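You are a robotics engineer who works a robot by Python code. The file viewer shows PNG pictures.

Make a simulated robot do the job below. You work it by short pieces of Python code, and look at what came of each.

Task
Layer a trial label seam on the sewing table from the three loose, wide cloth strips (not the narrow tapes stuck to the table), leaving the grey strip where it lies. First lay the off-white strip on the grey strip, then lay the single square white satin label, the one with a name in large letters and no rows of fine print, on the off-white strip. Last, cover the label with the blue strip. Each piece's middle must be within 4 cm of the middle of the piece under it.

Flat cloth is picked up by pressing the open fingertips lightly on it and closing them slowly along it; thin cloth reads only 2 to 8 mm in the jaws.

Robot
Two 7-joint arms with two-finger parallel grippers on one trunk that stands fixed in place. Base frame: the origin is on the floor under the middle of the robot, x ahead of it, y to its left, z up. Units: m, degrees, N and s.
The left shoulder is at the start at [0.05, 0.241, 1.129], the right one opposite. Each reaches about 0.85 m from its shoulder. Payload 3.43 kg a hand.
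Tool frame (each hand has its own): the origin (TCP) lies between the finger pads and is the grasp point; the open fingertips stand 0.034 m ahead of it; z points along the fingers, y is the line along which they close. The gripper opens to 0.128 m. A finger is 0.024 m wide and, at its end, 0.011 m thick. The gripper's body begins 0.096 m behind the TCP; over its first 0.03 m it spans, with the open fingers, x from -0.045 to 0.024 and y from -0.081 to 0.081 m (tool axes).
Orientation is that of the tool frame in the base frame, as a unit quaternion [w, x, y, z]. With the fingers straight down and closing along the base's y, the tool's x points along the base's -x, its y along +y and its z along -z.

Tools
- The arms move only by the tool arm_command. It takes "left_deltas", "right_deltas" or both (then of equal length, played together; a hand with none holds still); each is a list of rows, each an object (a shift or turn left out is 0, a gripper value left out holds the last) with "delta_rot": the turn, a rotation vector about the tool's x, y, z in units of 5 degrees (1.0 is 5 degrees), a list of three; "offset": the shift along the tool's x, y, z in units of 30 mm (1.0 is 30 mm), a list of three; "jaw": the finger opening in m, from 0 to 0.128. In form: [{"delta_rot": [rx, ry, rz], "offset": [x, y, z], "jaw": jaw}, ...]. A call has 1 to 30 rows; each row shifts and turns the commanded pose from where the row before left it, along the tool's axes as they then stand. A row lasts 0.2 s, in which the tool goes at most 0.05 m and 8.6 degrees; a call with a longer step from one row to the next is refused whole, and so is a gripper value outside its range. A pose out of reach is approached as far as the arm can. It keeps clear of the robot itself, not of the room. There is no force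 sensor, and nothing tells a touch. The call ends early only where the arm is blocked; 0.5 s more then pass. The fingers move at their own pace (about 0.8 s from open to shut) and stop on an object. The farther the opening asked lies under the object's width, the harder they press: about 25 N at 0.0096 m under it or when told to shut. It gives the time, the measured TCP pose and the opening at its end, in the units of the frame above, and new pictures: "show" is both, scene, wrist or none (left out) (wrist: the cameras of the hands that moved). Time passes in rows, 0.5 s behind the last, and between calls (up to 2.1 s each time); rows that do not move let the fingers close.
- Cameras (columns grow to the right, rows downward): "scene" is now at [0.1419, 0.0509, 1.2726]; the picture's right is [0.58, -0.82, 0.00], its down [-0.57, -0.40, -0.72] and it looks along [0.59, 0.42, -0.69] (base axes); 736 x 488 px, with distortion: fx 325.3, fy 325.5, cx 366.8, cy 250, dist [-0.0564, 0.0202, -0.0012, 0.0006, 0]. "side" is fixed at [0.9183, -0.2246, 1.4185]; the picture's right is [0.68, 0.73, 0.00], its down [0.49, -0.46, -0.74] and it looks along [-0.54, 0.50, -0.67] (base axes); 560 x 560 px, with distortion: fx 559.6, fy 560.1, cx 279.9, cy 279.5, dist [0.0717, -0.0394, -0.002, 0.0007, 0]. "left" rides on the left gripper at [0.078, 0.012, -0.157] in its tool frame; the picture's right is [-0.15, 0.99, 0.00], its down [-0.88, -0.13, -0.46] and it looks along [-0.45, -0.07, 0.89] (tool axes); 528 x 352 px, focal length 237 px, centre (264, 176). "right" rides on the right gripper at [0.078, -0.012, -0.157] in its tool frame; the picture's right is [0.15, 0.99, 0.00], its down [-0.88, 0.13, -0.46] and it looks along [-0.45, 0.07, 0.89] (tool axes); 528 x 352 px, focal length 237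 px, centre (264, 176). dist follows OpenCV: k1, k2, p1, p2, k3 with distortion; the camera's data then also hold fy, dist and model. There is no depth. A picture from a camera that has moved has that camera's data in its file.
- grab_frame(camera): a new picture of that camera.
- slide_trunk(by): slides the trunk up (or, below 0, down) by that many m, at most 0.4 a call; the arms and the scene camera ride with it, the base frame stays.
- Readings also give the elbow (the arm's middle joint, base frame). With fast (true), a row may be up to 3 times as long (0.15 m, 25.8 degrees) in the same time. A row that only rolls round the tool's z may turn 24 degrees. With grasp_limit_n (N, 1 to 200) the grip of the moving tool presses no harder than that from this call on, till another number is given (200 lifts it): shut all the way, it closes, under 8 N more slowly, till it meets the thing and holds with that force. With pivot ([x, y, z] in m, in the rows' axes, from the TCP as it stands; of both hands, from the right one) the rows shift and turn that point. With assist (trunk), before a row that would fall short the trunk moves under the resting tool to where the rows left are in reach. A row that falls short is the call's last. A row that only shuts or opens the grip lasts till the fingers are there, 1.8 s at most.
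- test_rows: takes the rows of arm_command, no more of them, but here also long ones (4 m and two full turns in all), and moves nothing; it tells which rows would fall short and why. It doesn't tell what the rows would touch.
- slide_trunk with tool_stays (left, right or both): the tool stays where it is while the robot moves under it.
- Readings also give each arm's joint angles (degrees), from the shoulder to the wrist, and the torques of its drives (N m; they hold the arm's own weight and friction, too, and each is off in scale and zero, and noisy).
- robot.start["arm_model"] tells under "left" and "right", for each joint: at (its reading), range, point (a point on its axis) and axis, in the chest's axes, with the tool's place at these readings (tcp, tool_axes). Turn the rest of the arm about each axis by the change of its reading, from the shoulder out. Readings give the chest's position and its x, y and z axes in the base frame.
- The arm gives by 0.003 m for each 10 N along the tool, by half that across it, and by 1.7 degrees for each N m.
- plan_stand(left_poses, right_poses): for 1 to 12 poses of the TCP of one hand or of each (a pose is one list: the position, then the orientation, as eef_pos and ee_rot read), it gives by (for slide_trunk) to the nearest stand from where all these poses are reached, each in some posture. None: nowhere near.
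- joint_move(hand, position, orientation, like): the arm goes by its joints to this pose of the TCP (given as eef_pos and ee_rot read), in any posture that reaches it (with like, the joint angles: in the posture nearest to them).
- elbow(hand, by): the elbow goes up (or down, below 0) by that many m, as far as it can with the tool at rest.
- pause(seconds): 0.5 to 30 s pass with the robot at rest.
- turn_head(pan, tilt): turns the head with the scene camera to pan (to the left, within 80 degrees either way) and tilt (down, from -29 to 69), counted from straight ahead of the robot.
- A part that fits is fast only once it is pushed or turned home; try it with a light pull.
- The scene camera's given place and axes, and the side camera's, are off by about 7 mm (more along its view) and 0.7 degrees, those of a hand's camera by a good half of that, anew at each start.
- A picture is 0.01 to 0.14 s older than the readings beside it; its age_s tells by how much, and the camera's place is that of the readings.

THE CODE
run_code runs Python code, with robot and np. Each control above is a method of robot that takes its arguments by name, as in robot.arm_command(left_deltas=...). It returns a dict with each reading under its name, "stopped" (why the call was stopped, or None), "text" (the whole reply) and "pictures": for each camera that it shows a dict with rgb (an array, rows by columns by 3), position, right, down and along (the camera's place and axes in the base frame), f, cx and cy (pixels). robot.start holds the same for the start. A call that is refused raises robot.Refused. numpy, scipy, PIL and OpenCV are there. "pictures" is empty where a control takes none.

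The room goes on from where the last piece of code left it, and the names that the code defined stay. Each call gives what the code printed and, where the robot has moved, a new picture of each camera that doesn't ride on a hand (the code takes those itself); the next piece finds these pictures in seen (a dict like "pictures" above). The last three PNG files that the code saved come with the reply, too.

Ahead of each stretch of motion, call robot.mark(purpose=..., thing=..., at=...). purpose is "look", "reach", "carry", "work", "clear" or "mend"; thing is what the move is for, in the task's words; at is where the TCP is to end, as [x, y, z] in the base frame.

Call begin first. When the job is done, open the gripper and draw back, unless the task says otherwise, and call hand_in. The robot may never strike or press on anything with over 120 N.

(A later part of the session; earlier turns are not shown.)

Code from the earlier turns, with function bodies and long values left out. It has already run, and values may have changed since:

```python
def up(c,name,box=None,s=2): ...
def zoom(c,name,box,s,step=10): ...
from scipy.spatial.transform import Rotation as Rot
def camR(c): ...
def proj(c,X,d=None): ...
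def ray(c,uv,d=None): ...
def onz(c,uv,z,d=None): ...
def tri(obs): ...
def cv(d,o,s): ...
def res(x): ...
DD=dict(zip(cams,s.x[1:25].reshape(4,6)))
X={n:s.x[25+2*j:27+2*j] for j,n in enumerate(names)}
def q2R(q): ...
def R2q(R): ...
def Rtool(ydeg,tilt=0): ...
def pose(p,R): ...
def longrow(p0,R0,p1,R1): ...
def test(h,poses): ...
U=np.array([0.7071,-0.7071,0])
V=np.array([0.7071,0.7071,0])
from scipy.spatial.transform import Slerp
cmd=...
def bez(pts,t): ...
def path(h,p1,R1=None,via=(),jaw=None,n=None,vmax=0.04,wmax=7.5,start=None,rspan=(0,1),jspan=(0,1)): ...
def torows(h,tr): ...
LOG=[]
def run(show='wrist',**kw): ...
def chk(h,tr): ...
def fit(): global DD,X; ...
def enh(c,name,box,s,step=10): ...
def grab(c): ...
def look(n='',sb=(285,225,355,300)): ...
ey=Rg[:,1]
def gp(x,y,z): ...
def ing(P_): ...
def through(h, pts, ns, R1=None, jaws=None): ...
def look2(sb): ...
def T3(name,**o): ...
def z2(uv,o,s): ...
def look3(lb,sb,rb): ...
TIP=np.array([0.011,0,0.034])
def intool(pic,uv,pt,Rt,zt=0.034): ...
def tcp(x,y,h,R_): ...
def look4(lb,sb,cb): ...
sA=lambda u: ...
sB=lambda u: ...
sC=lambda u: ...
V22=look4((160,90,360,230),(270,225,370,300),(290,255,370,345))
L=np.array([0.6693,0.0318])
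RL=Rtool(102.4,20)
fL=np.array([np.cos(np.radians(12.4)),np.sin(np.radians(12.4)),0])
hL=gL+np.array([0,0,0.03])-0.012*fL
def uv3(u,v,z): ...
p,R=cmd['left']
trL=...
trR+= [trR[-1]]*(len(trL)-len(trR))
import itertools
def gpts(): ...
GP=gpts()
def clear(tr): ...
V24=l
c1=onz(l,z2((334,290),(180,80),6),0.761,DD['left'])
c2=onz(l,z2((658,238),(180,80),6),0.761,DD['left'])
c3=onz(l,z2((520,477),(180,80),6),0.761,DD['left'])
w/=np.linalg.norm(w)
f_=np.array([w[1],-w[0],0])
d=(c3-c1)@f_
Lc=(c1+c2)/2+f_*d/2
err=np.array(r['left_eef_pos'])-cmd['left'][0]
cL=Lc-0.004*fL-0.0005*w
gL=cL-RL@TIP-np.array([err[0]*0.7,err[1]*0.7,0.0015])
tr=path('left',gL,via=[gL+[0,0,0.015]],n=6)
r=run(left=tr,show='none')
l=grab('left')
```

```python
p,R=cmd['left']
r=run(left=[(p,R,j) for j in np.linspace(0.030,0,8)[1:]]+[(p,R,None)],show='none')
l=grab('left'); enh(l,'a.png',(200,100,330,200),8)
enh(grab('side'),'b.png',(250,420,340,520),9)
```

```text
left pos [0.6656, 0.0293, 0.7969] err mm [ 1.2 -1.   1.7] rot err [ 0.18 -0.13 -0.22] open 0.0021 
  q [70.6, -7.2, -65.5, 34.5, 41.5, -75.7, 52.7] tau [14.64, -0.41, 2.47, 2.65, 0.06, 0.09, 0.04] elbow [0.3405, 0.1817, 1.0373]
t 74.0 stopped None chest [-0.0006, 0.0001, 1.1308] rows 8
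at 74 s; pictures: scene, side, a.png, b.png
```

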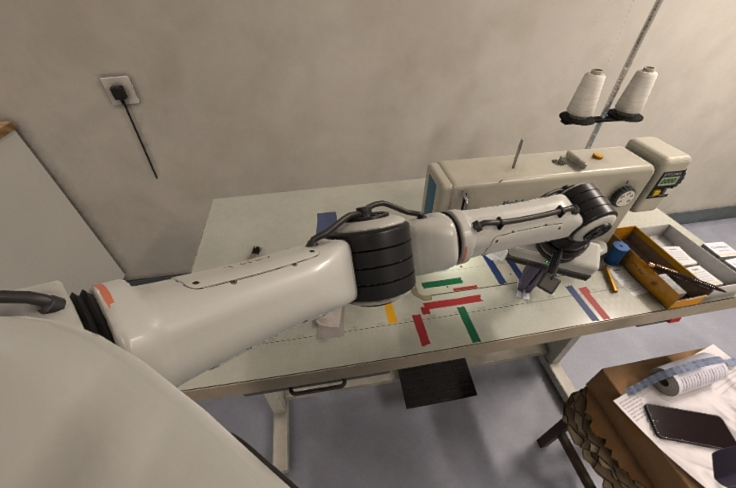

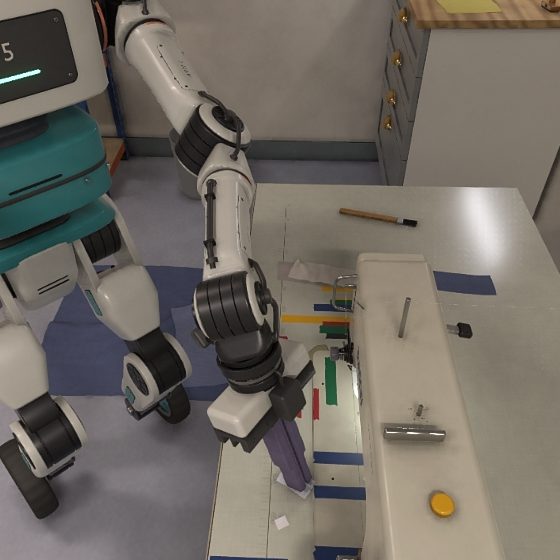

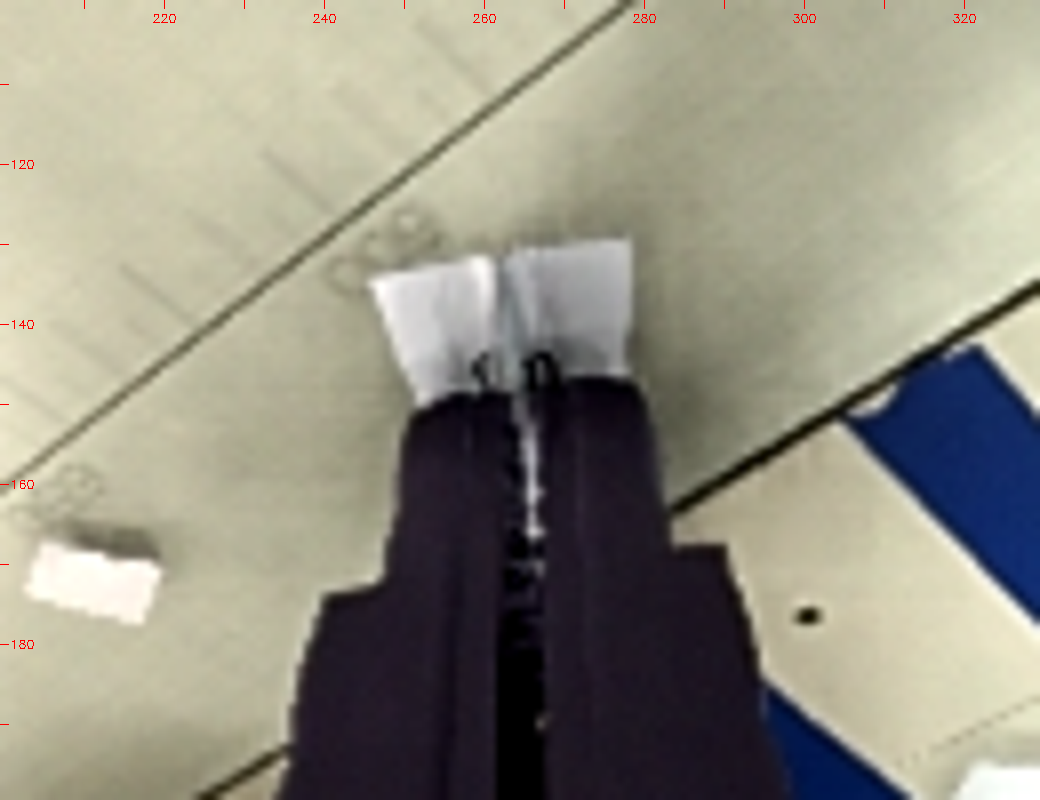

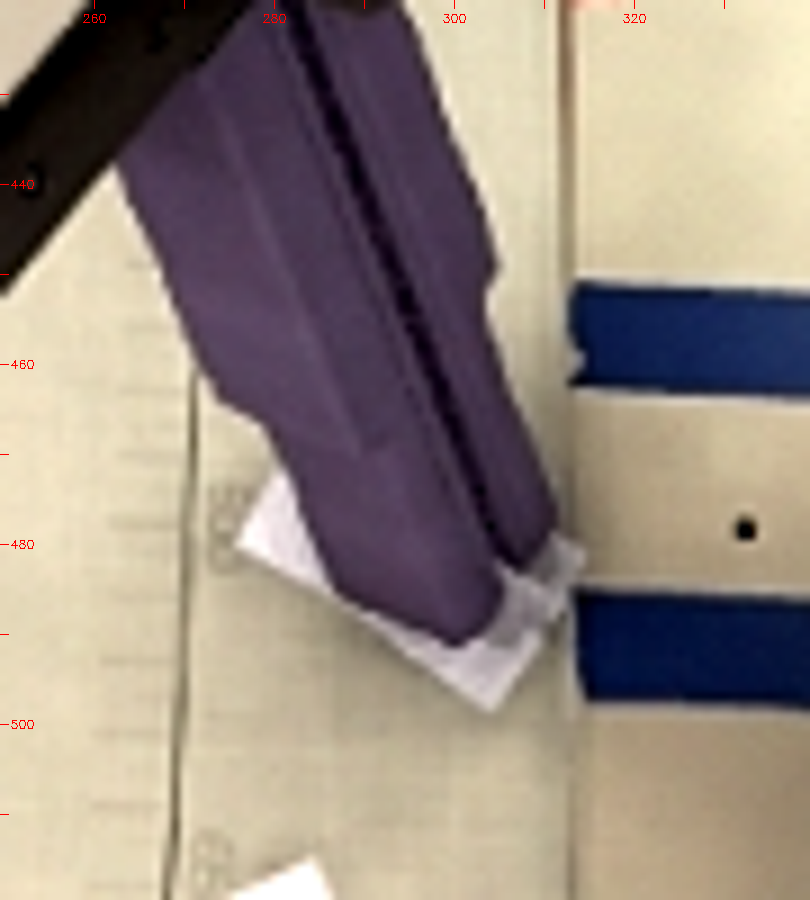

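```python
RP=Rtool(34.8,20)
gP=gp(0.007,0.014,0.7625)-RP@TIP
p,R=cmd['left']
tr=through('left',[p+[0,0,0.03]-0.012*fL,uv3(0.30,0.425,0.86),uv3(0.13,0.47,0.855),gP+[0,0,0.024]],[4,7,7,6],R1=RP)
tr=[(t[0],Slerp([0,1],Rot.from_matrix([R,RP]))((lambda u:3*u*u-2*u**3)(np.clip((i-5)/17,0,1))).as_matrix(),t[2]) for i,t in enumerate(tr)]
print(clear(tr)); chk('left',tr); assert clear(tr).min()>0.015
robot.mark(purpose='carry',thing='white satin label',at=[float(v) for v in gP])
r=run(left=tr,show='none')
V26=look4((170,90,370,230),(270,225,370,300),(285,255,365,345))
```

```text
[0.02  0.025 0.033 0.038 0.04  0.032 0.032 0.04  0.047 0.052 0.06  0.068
 0.075 0.082 0.093 0.104 0.113 0.12  0.127 0.138 0.15  0.163 0.172 0.175]
every row is in reach
left pos [0.4209, 0.3433, 0.8209] err mm [ 0.2  0.5 -1.3] rot err [ 0.11  0.26 -0.58] open 0.0021 
  q [44.3, 79.3, -55.7, 111.6, 87.7, -64.9, -26.7] tau [8.43, 7.7, 6.12, 1.54, 0.15, 0.29, 0.05] elbow [0.1129, 0.542, 1.0839]
t 79.3 stopped None chest [-0.0011, -0.0002, 1.1306] rows 24
at 79 s; pictures: scene, side, a.png, b.png, c.png
```

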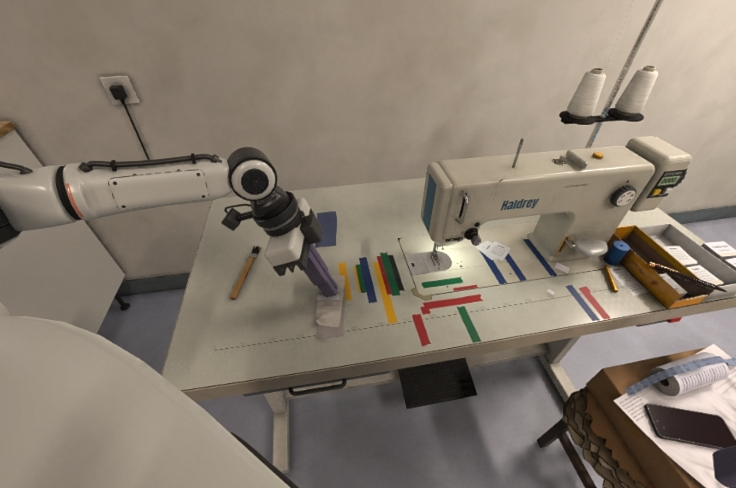

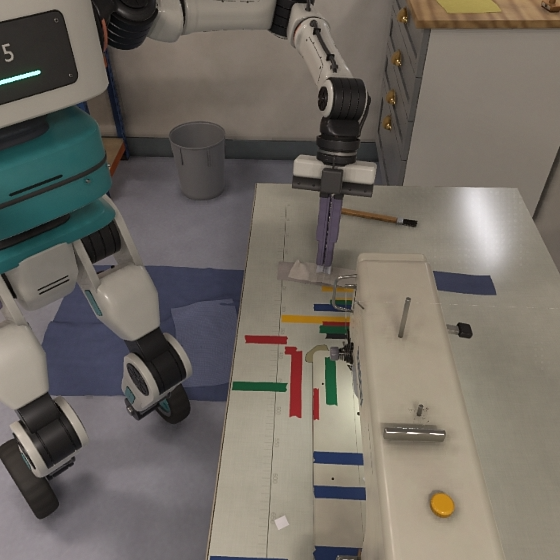

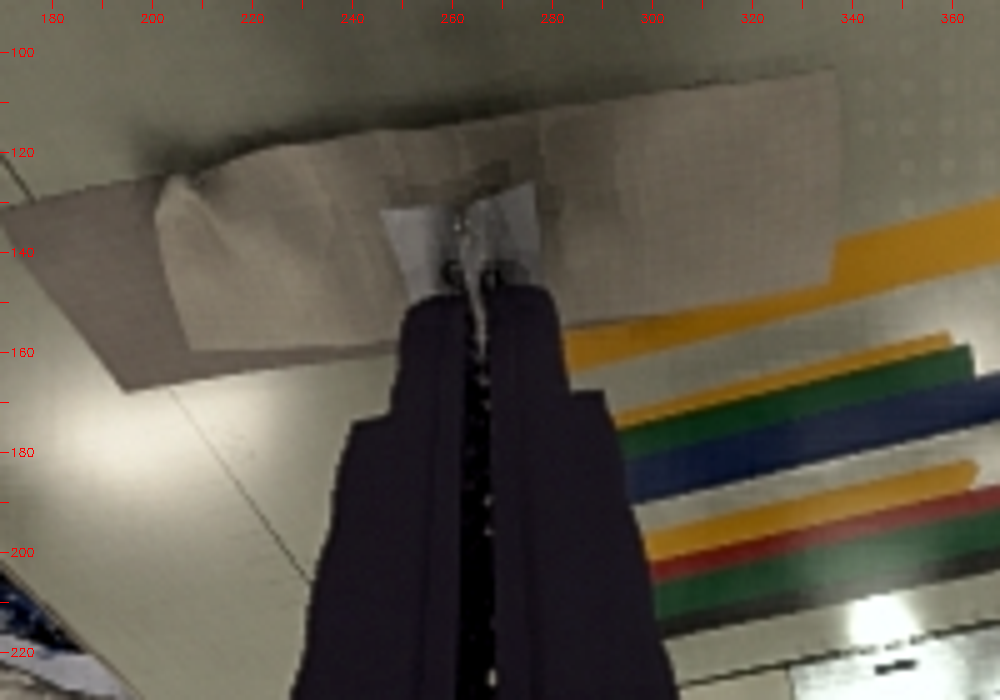

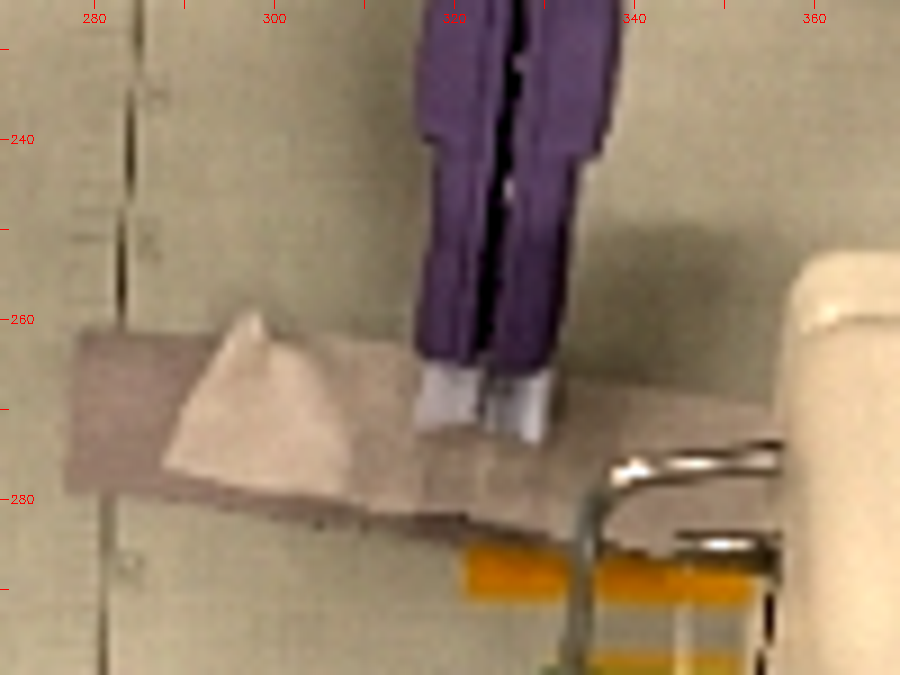

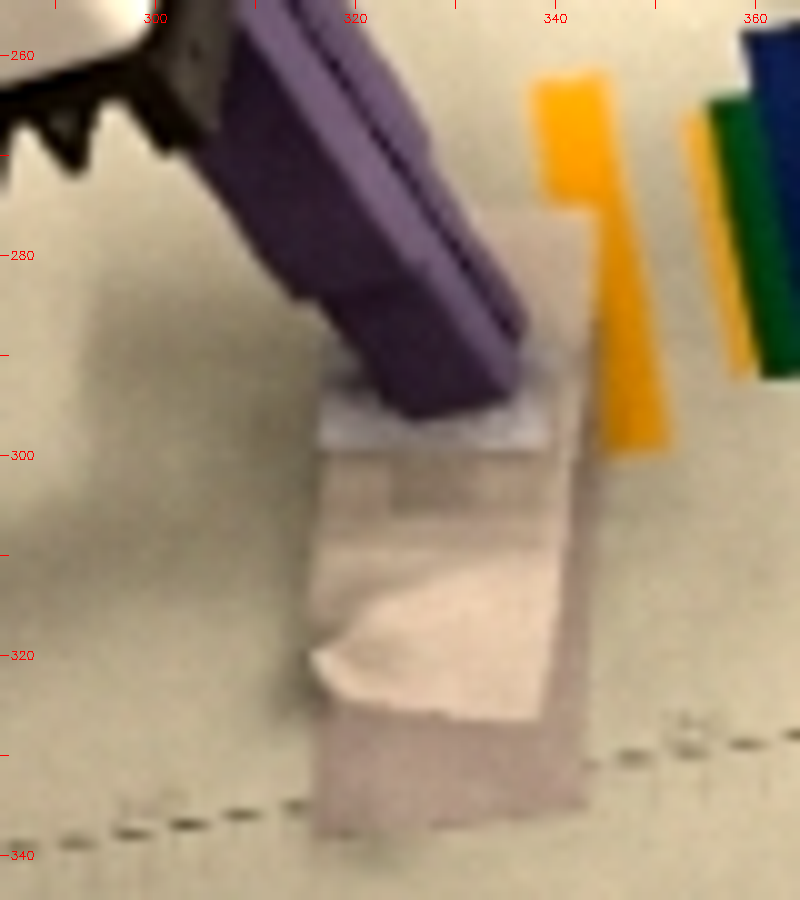

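```python
l=V26[0]
for n,uv in (('w far left',(835,70)),('w far right',(832,285)),('w near right',(192,348)),('w near left',(165,185)),('w mid left',(520,115)),('w mid right',(600,325)),('gnr',(125,392))): print(n,ing(onz(l,z2(uv,(170,90),5),0.763,DD['left'])).round(4))
gP=gp(0.007,0.015,0.7612)-RP@TIP
r=run(left=path('left',gP,n=5),show='none')
p,R=cmd['left']
r=run(left=[(p,R,j) for j in (0.008,0.014,0.020,0.026,0.0315)],show='none')
V27=look4((170,90,370,230),(270,225,370,300),(285,255,365,345))
```

```text
w far left [0.0224 0.0793]
w far right [-0.0251  0.0811]
w near right [-0.0152 -0.0454]
w near left [ 0.0227 -0.0369]
w mid left [0.0242 0.0265]
w mid right [-0.026   0.0355]
gnr [-0.024  -0.0629]
left pos [0.4218, 0.3425, 0.7984] err mm [ 0.3 -0.9  1.5] rot err [-0.02  0.22 -0.45] open 0.0021 
  q [42.0, 77.9, -57.1, 109.8, 85.8, -61.8, -27.5] tau [6.55, 7.02, 5.18, 0.7, -0.05, 0.28, -0.01] elbow [0.1116, 0.5411, 1.0787]
t 80.6 stopped None chest [-0.0014, -0.0004, 1.1307] rows 5
left pos [0.4215, 0.3425, 0.7984] err mm [ 0.  -0.9  1.5] rot err [-0.03 -0.4  -0.14] open 0.0311 
  q [41.7, 78.3, -57.0, 109.9, 86.3, -61.1, -28.1] tau [6.35, 8.08, 4.9, 0.91, 0.08, -0.07, 0.07] elbow [0.1115, 0.541, 1.0767]
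t 88.0 stopped None chest [-0.0013, -0.0004, 1.1306] rows 5
at 88 s; pictures: scene, side, a.png, b.png, c.png
```

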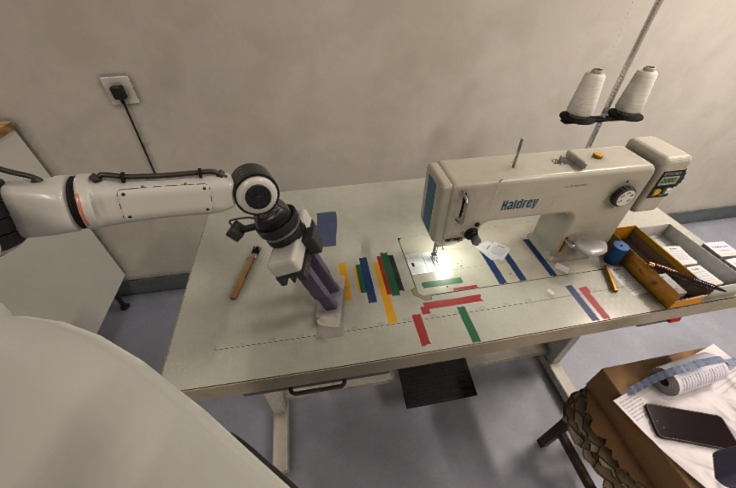

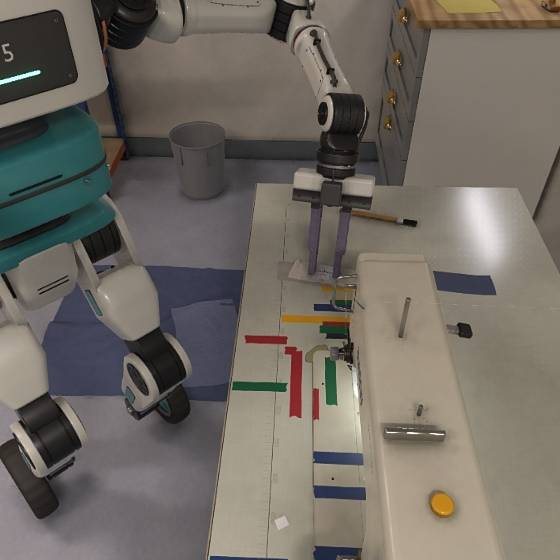

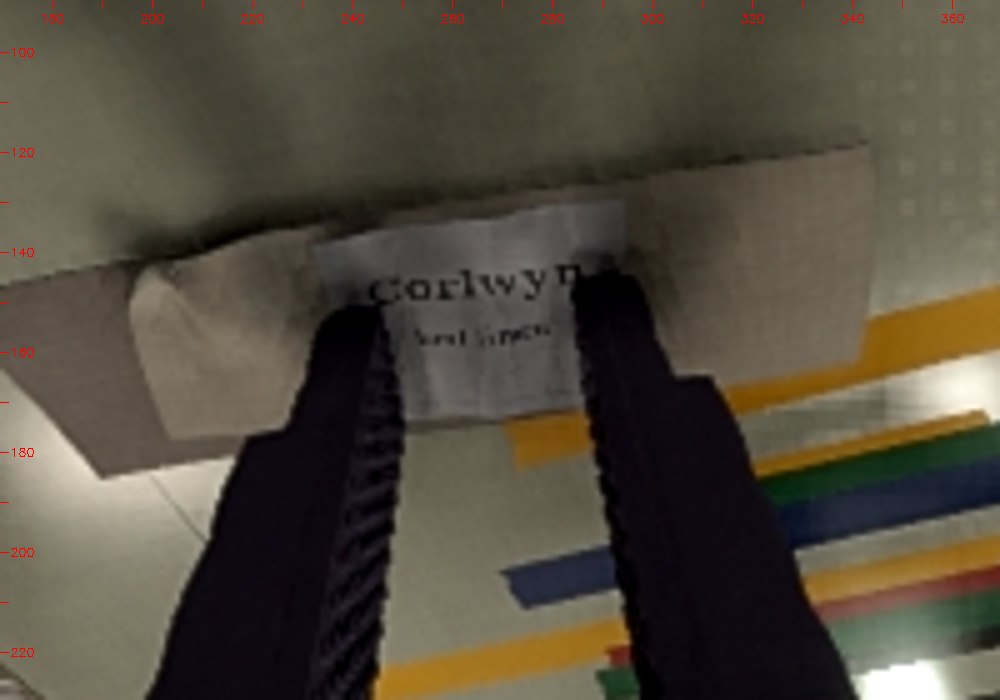

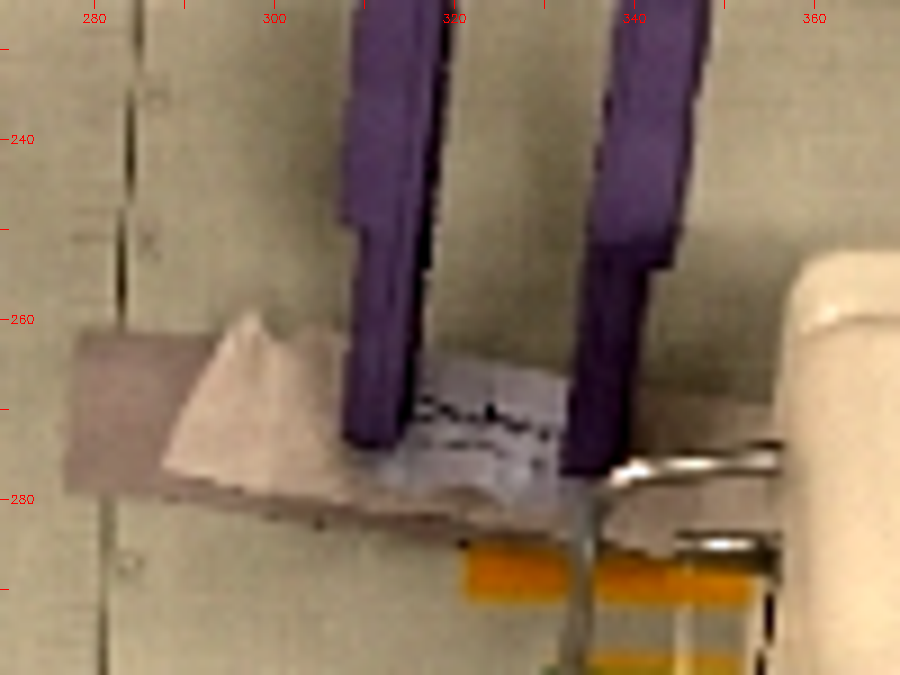

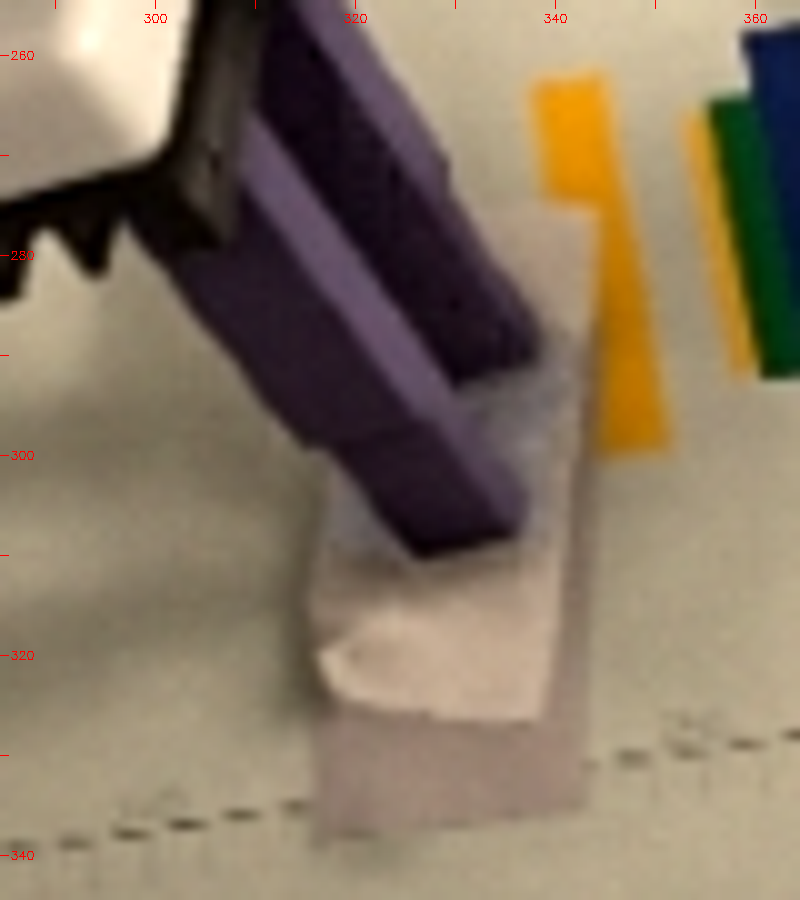

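```python
bn=(X['bnl']+X['bnr'])/2; bf=(X['bfl']+X['bfr'])/2; db=(bf-bn)/np.linalg.norm(bf-bn); print(bn,bf)
cB=np.array([*(bn+db*0.022),0.7935]); RB=Rtool(39.3)
p,R=cmd['left']
robot.mark(purpose='clear',thing='white satin label',at=[float(v) for v in p+[0,0,0.03]])
tr=through('left',[p+[0,0,0.03],(p+cB)/2+[0,0,0.055],cB+[0,0,0.03]],[3,4,5],R1=RB,jaws={6:0.026})
tr=[(t[0],Slerp([0,1],Rot.from_matrix([R,RB]))((lambda u:3*u*u-2*u**3)(np.clip((i-1)/10,0,1))).as_matrix(),t[2]) for i,t in enumerate(tr)]
chk('left',tr); print(clear(tr).min())
robot.mark(purpose='reach',thing='blue strip',at=[float(v) for v in cB])
r=run(left=tr,show='none')
V28=look4((200,90,400,220),(270,225,370,300),(285,255,365,345))
```

```text
[0.5406865  0.44763375] [0.64146794 0.530167  ]
every row is in reach
0.143
left pos [0.5573, 0.4607, 0.8225] err mm [-0.4 -0.9 -1. ] rot err [ 0.31 -0.15  0.07] open 0.0262 
  q [68.5, 48.5, -61.9, 55.7, 72.1, -91.4, -47.2] tau [14.19, 4.56, 4.89, 1.97, -0.05, 0.07, 0.11] elbow [0.2583, 0.4624, 1.0586]
t 90.8 stopped None chest [0.0, 0.0006, 1.1294] rows 12
at 91 s; pictures: scene, side, a.png, b.png, c.png
```

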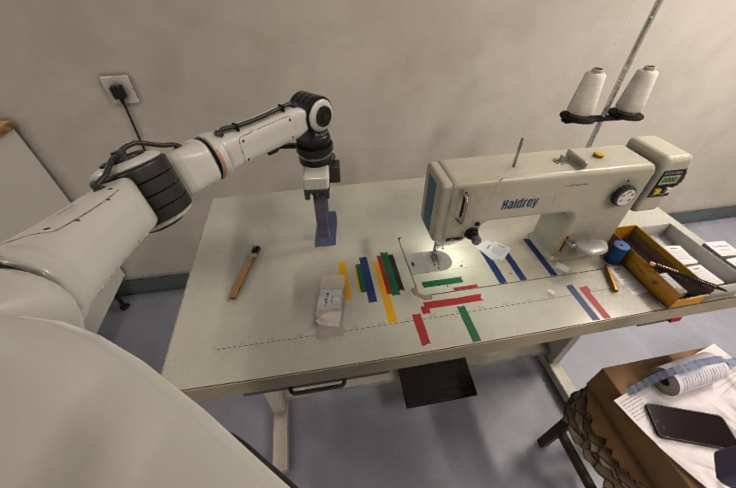

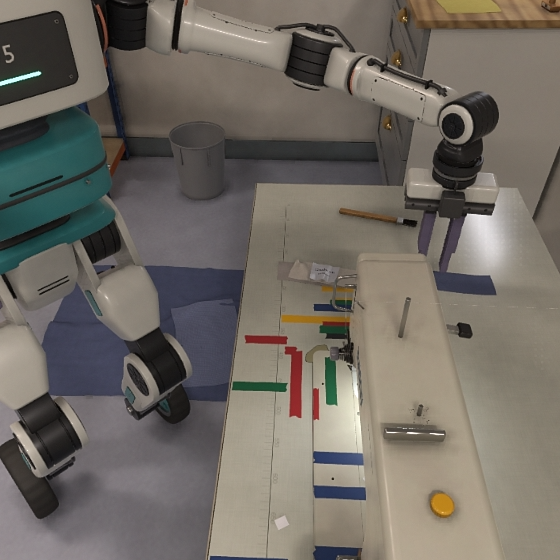

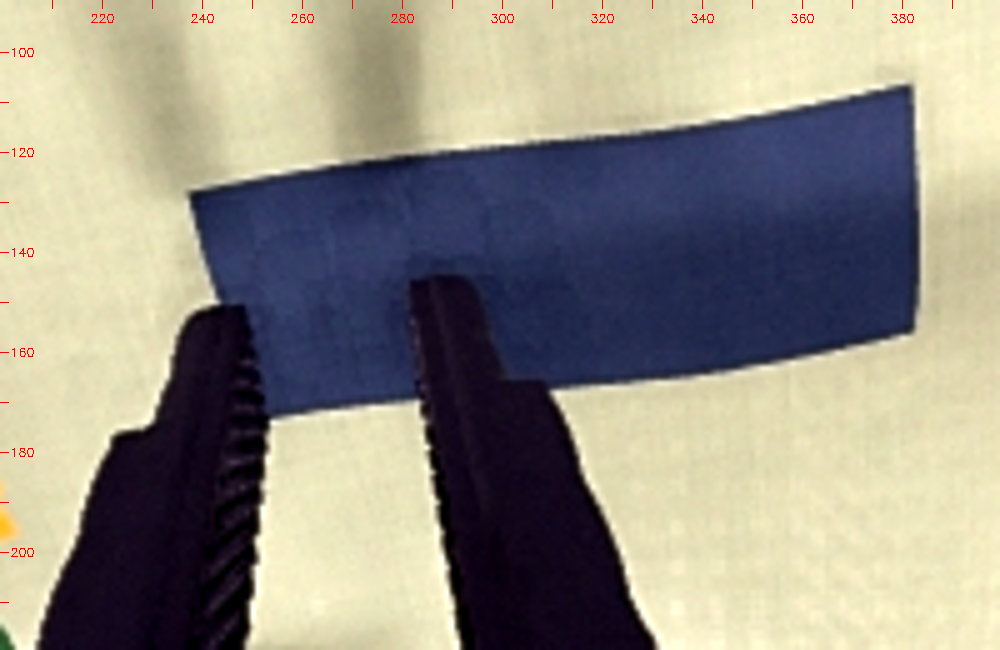

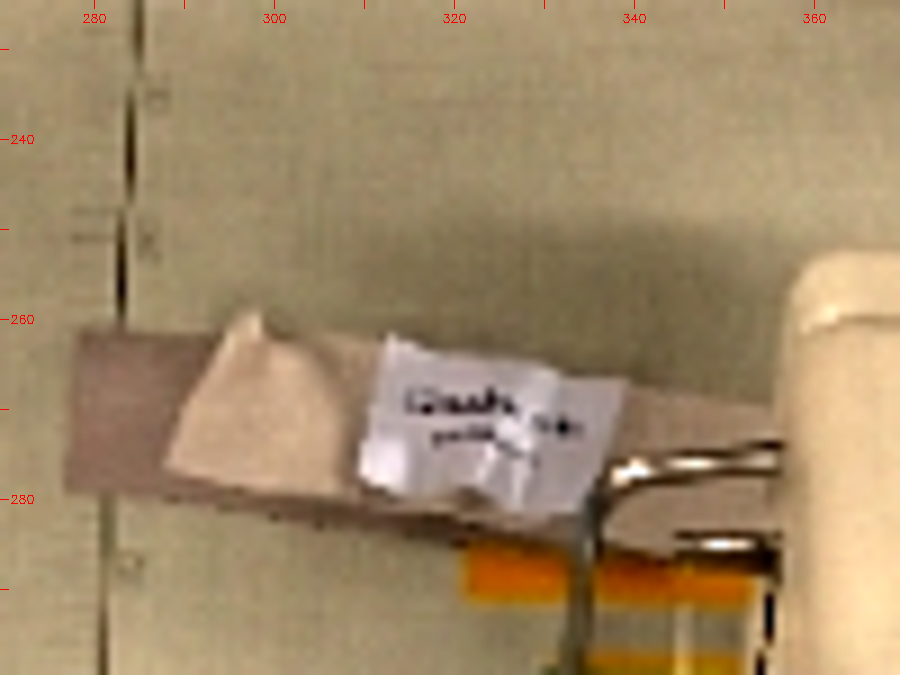

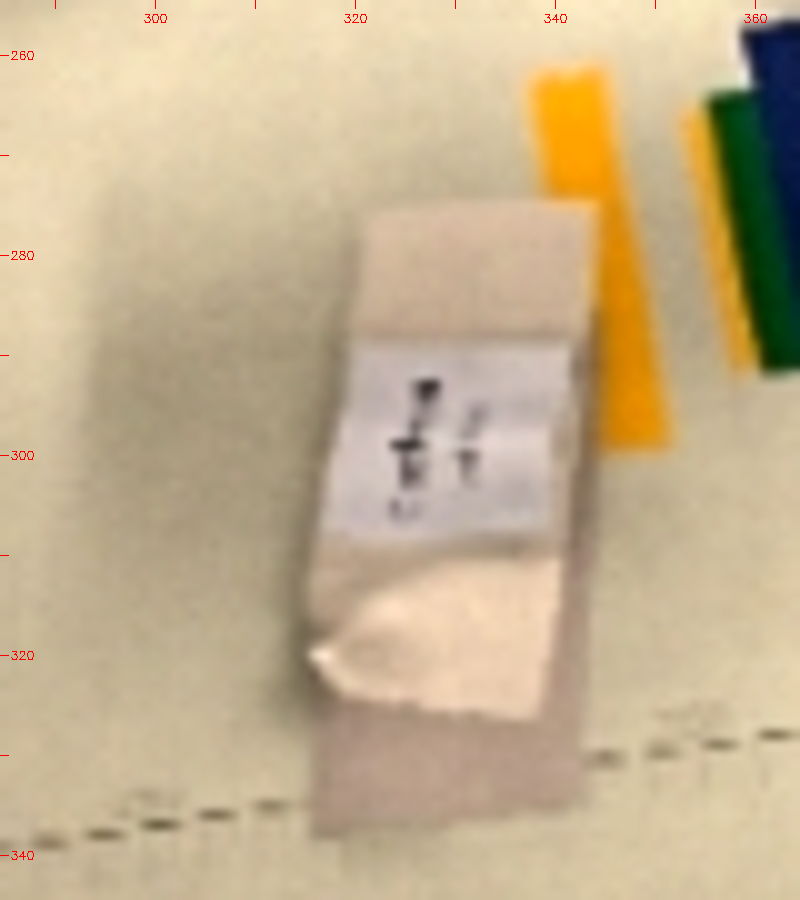

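```python
l=V28[0]; r=LOG[-1]; pt=np.array(r['left_eef_pos']); Rt=q2R(r['left_ee_rot'])
pp={n:onz(l,z2(uv,(200,90),5),0.761,DD['left']) for n,uv in dict(nl=(189,192),nm=(220,300),ml=(330,167),mr=(330,410),fl=(912,85),fr=(915,330)).items()}
for n,v in pp.items(): print(n,(Rt.T@(v-pt)).round(4))
sc=V28[2]
for n,uv in dict(a=(350,340),b=(572,343),c=(552,535),d=(320,540)).items(): print('label',ing(onz(sc,z2(uv,(285,255),10),0.764,DD['scene'])).round(4))
tt={n:Rt.T@(v-pt) for n,v in pp.items()}
dx=(tt['ml'][0]+tt['mr'][0])/2; dy=tt['nm'][1]+0.009+0.013-0.0015
p,R=cmd['left']; tgt=p+R[:,0]*dx+R[:,1]*dy; tgt[2]=0.7935; print(dx,dy,tgt)
r=run(left=path('left',tgt,n=5),show='none')
l=grab('left'); enh(l,'a.png',(200,90,400,220),5)
```

```text
nl [ 0.025  -0.0216  0.0616]
nm [ 0.0032 -0.0199  0.0616]
ml [0.0259 0.005  0.0614]
mr [-0.0234 -0.0021  0.0616]
fl [0.0255 0.1094 0.0608]
fr [-0.0225  0.1136  0.0609]
label [0.024  0.0432]
label [-0.021   0.0409]
label [-0.0182 -0.0064]
label [ 0.0263 -0.0061]
0.0012147611824798107 0.0006341933360954773 [0.55742865 0.46291435 0.7935    ]
left pos [0.5574, 0.4638, 0.7941] err mm [-0.   0.9  0.6] rot err [ 0.1  -0.05 -0.13] open 0.026 
  q [65.9, 47.3, -61.9, 53.2, 71.5, -88.1, -48.4] tau [11.59, 3.82, 3.85, 1.71, -0.11, 0.42, 0.02] elbow [0.2586, 0.4557, 1.0498]
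t 92.0 stopped None chest [-0.0005, 0.0001, 1.1295] rows 5
at 92 s; pictures: scene, side, a.png
```

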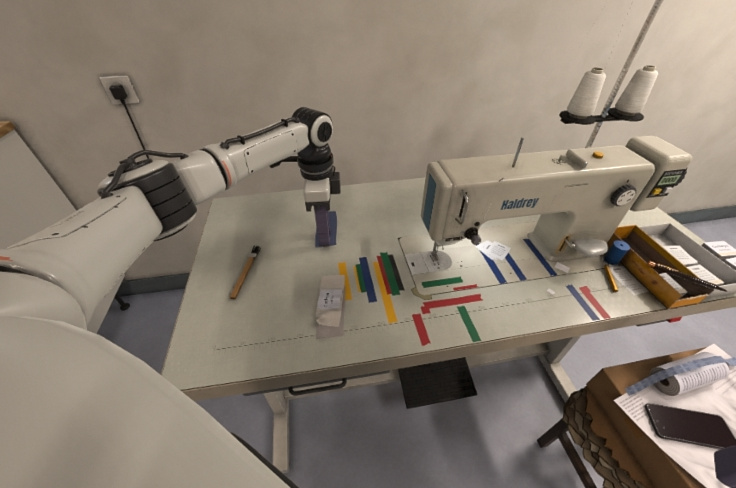

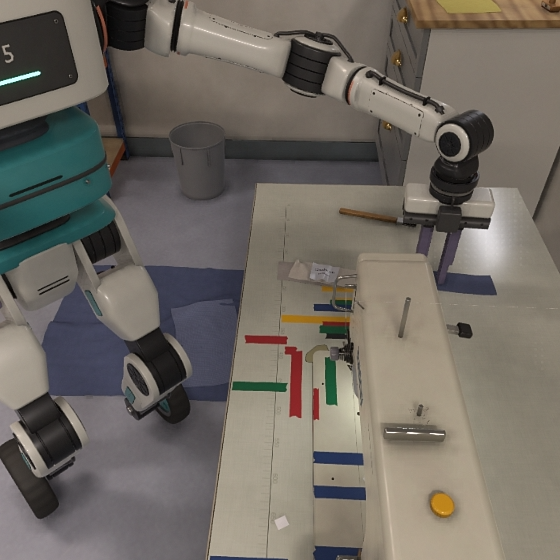

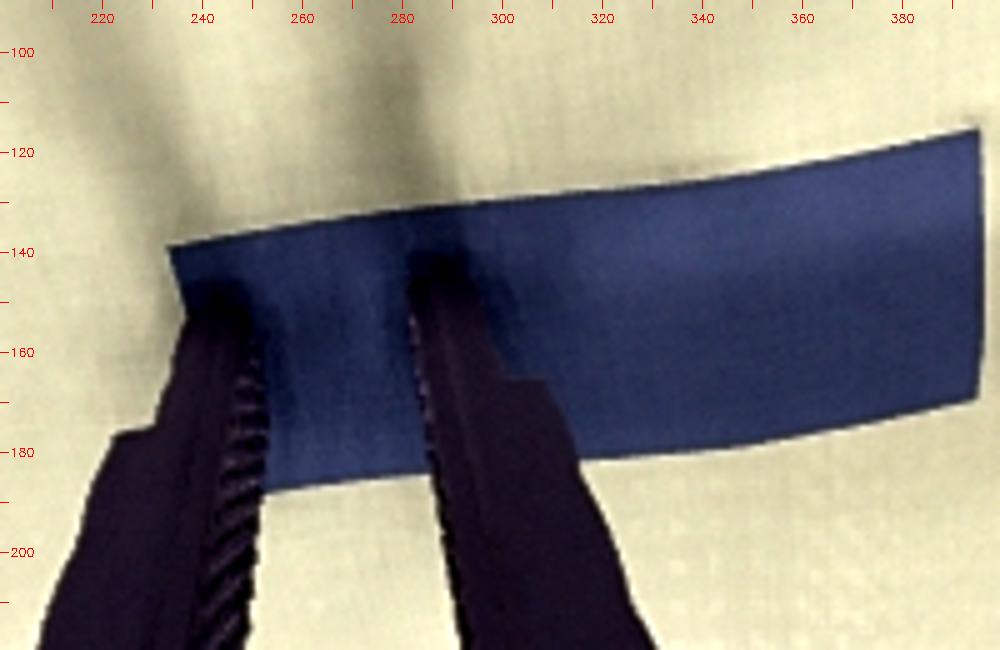

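```python
p,R=cmd['left']; p=p+[0,0,-0.0007]
r=run(left=[(p,R,0.0215)]+[(p,R,j) for j in (0.0172,0.0129,0.0086,0.0043,0.0)]+[(p,R,None)],show='none')
l=grab('left'); enh(l,'d.png',(200,90,400,220),5)
assert r['left_opening']>0.0012
RQ=Rtool(34.8)
x0,y0=ing(p)
robot.mark(purpose='carry',thing='blue strip',at=[float(v) for v in gp(0.004,-0.018,0.7965)])
tr=through('left',[gp(x0,y0-0.008,0.795+0.05),gp(0.001,0.14,0.795+0.108),gp(0.0,0.080,0.795+0.110)],[4,5,5],R1=RQ)
r=run(left=tr,show='none')
l=grab('left'); s_=grab('side'); sc=grab('scene'); V29=(l,s_,sc)
enh(l,'a.png',(130,50,380,220),4); enh(s_,'b.png',(280,195,400,300),8); enh(sc,'c.png',(290,215,370,345),8)
```

```text
left pos [0.5583, 0.4629, 0.7963] err mm [ 0.9 -0.   3.5] rot err [-0.15 -0.31 -0.39] open 0.0021 
  q [65.9, 47.2, -61.8, 53.4, 71.3, -88.0, -48.0] tau [10.76, 3.89, 3.2, 1.36, 0.11, -0.18, 0.1] elbow [0.2571, 0.46, 1.0462]
t 96.5 stopped None chest [-0.0004, 0.0001, 1.1294] rows 7
left pos [0.4778, 0.3748, 0.9039] err mm [-0.7 -0.8 -1.1] rot err [-0.05  0.15 -0.07] open 0.0021 
  q [68.8, 59.7, -58.6, 93.0, 79.8, -103.2, -25.9] tau [12.3, 3.21, 6.28, 0.89, 0.08, -0.1, -0.02] elbow [0.2143, 0.4997, 1.0717]
t 99.5 stopped None chest [0.0008, -0.0001, 1.1272] rows 14
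at 100 s; pictures: scene, side, a.png, b.png, c.png
```

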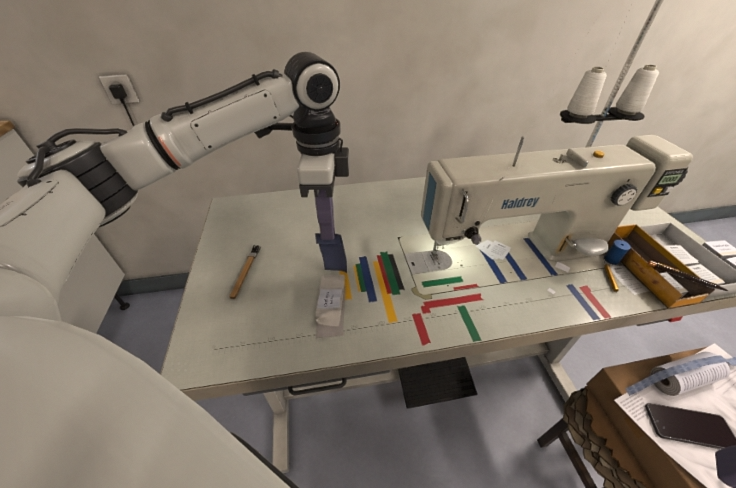

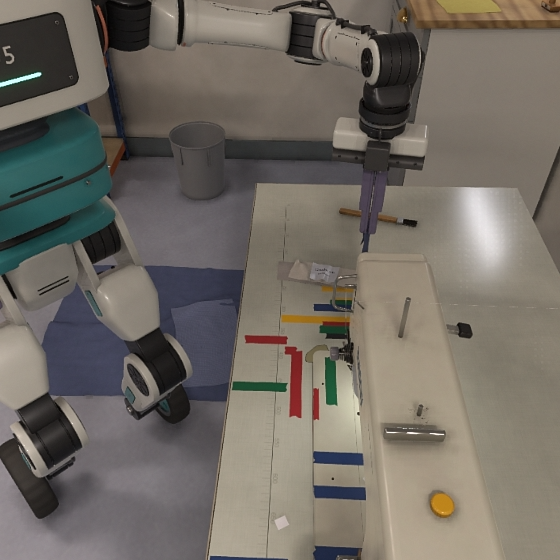

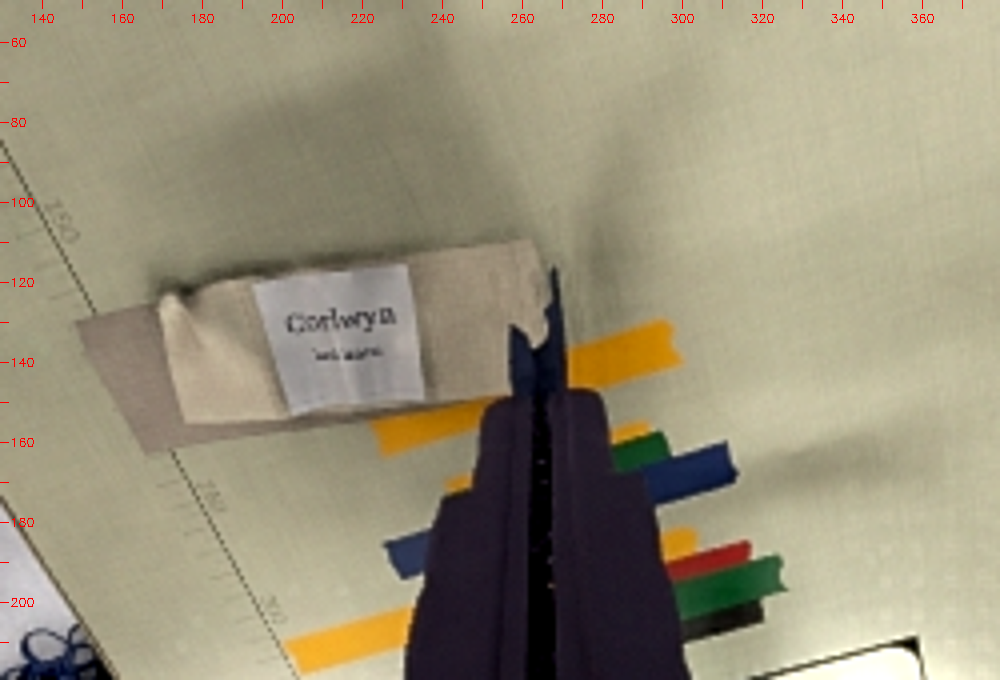

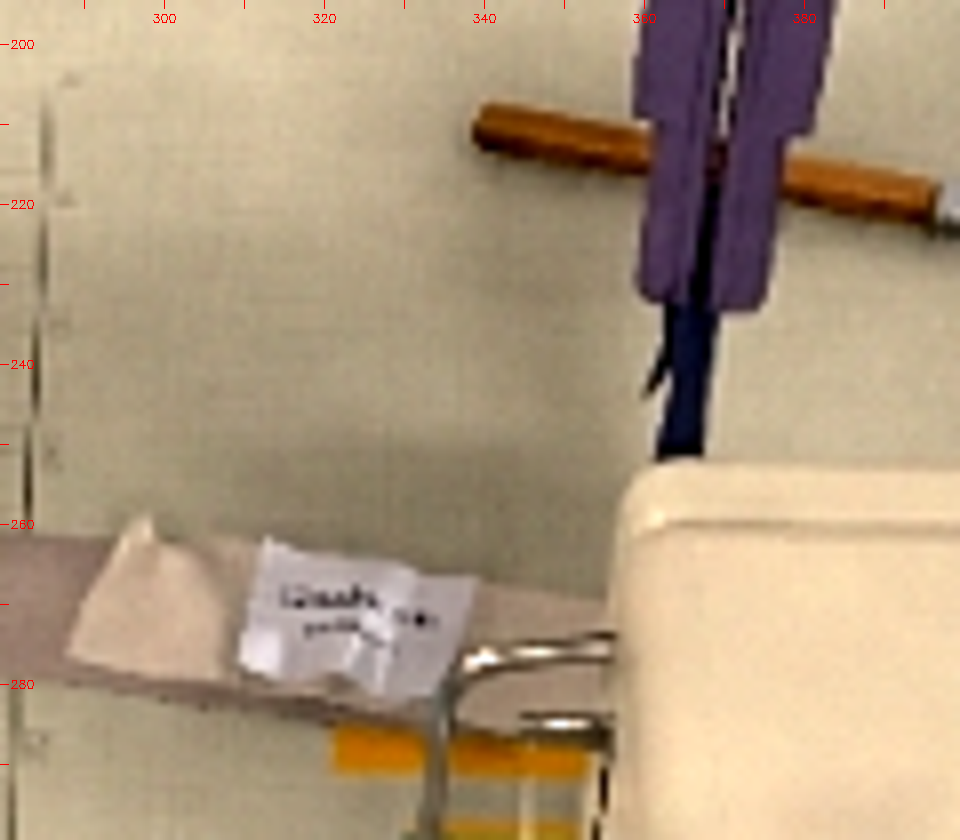

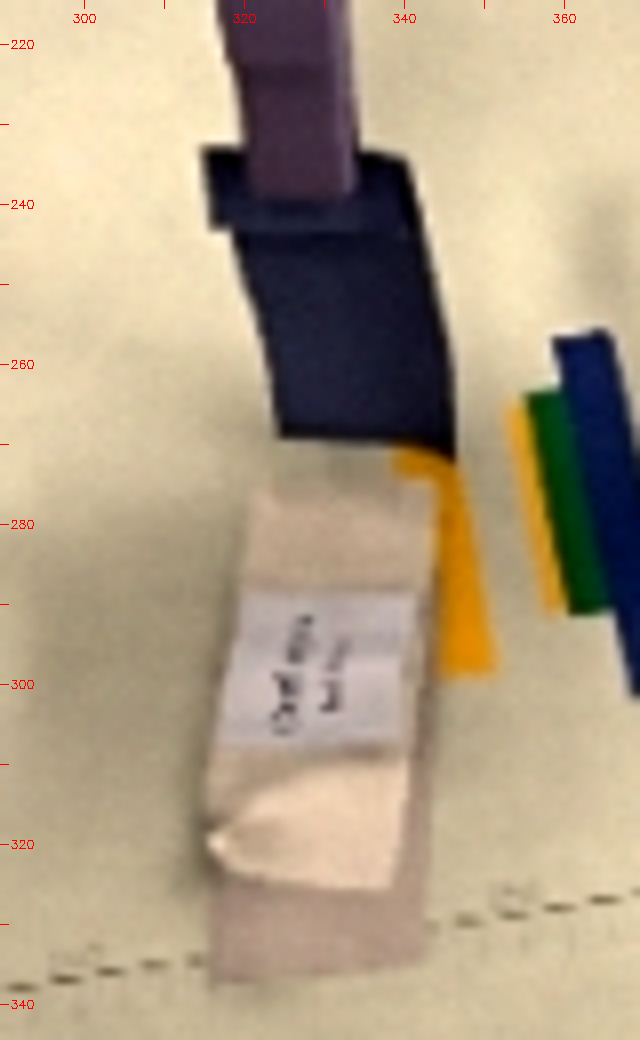

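```python
l,s_,sc=V29
a=T3('low left',left=(l,z2((555,266),(130,50),4)),scene=(sc,z2((278,438),(290,215),8)))
print('low right',ing(onz(sc,z2((456,463),(290,215),8),a[2],DD['scene'])))
lab=[ing(onz(l,z2(uv,(130,50),4),0.764,DD['left'])) for uv in [(254,284),(407,264),(425,400),(291,415)]]
print(np.round(lab,4),np.mean(lab,0))
print([ing(onz(l,z2(uv,(130,50),4),0.762,DD['left'])).round(4) for uv in [(530,240),(186,424),(75,320),(147,455)]])
```

```text
low left [0.0152 0.0848] 0.775 [array([-0.3, -0.5]), array([ 0.3, -0.1])]
low right [-0.03085427  0.07403767]
[[ 0.0235 -0.0088]
 [ 0.0209  0.0398]
 [-0.0235  0.0349]
 [-0.0207 -0.0104]] [2.03325203e-05 1.38881842e-02]
[array([0.0208, 0.0785]), array([-0.0182, -0.047 ]), array([ 0.0223, -0.0697]), array([-0.0267, -0.0642])]
at 100 s; pictures: none, as the robot has not moved
```

```python
pts=[gp(0.004,0.074,0.795+0.097),gp(0.004,0.052,0.795+0.086),gp(0.004,0.024,0.795+0.062),gp(0.003,-0.003,0.795+0.033),gp(0.003,-0.011,0.795+0.019)]
tr=through('left',pts,[2,3,4,4,3])
r=run(left=tr,show='none')
V30=look4((190,90,400,220),(270,225,370,300),(285,255,365,345))
```

```text
left pos [0.4046, 0.324, 0.8131] err mm [ 0.8  0.5 -0.9] rot err [-0.05  0.15 -0.07] open 0.0021 
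  q [54.8, 65.3, -63.2, 112.2, 74.9, -90.0, -11.6] tau [9.5, 4.98, 5.8, 1.76, -0.05, 0.02, 0.07] elbow [0.1713, 0.5139, 1.0558]
t 103.2 stopped None chest [-0.0, -0.0002, 1.1304] rows 16
at 103 s; pictures: scene, side, a.png, b.png, c.png
```

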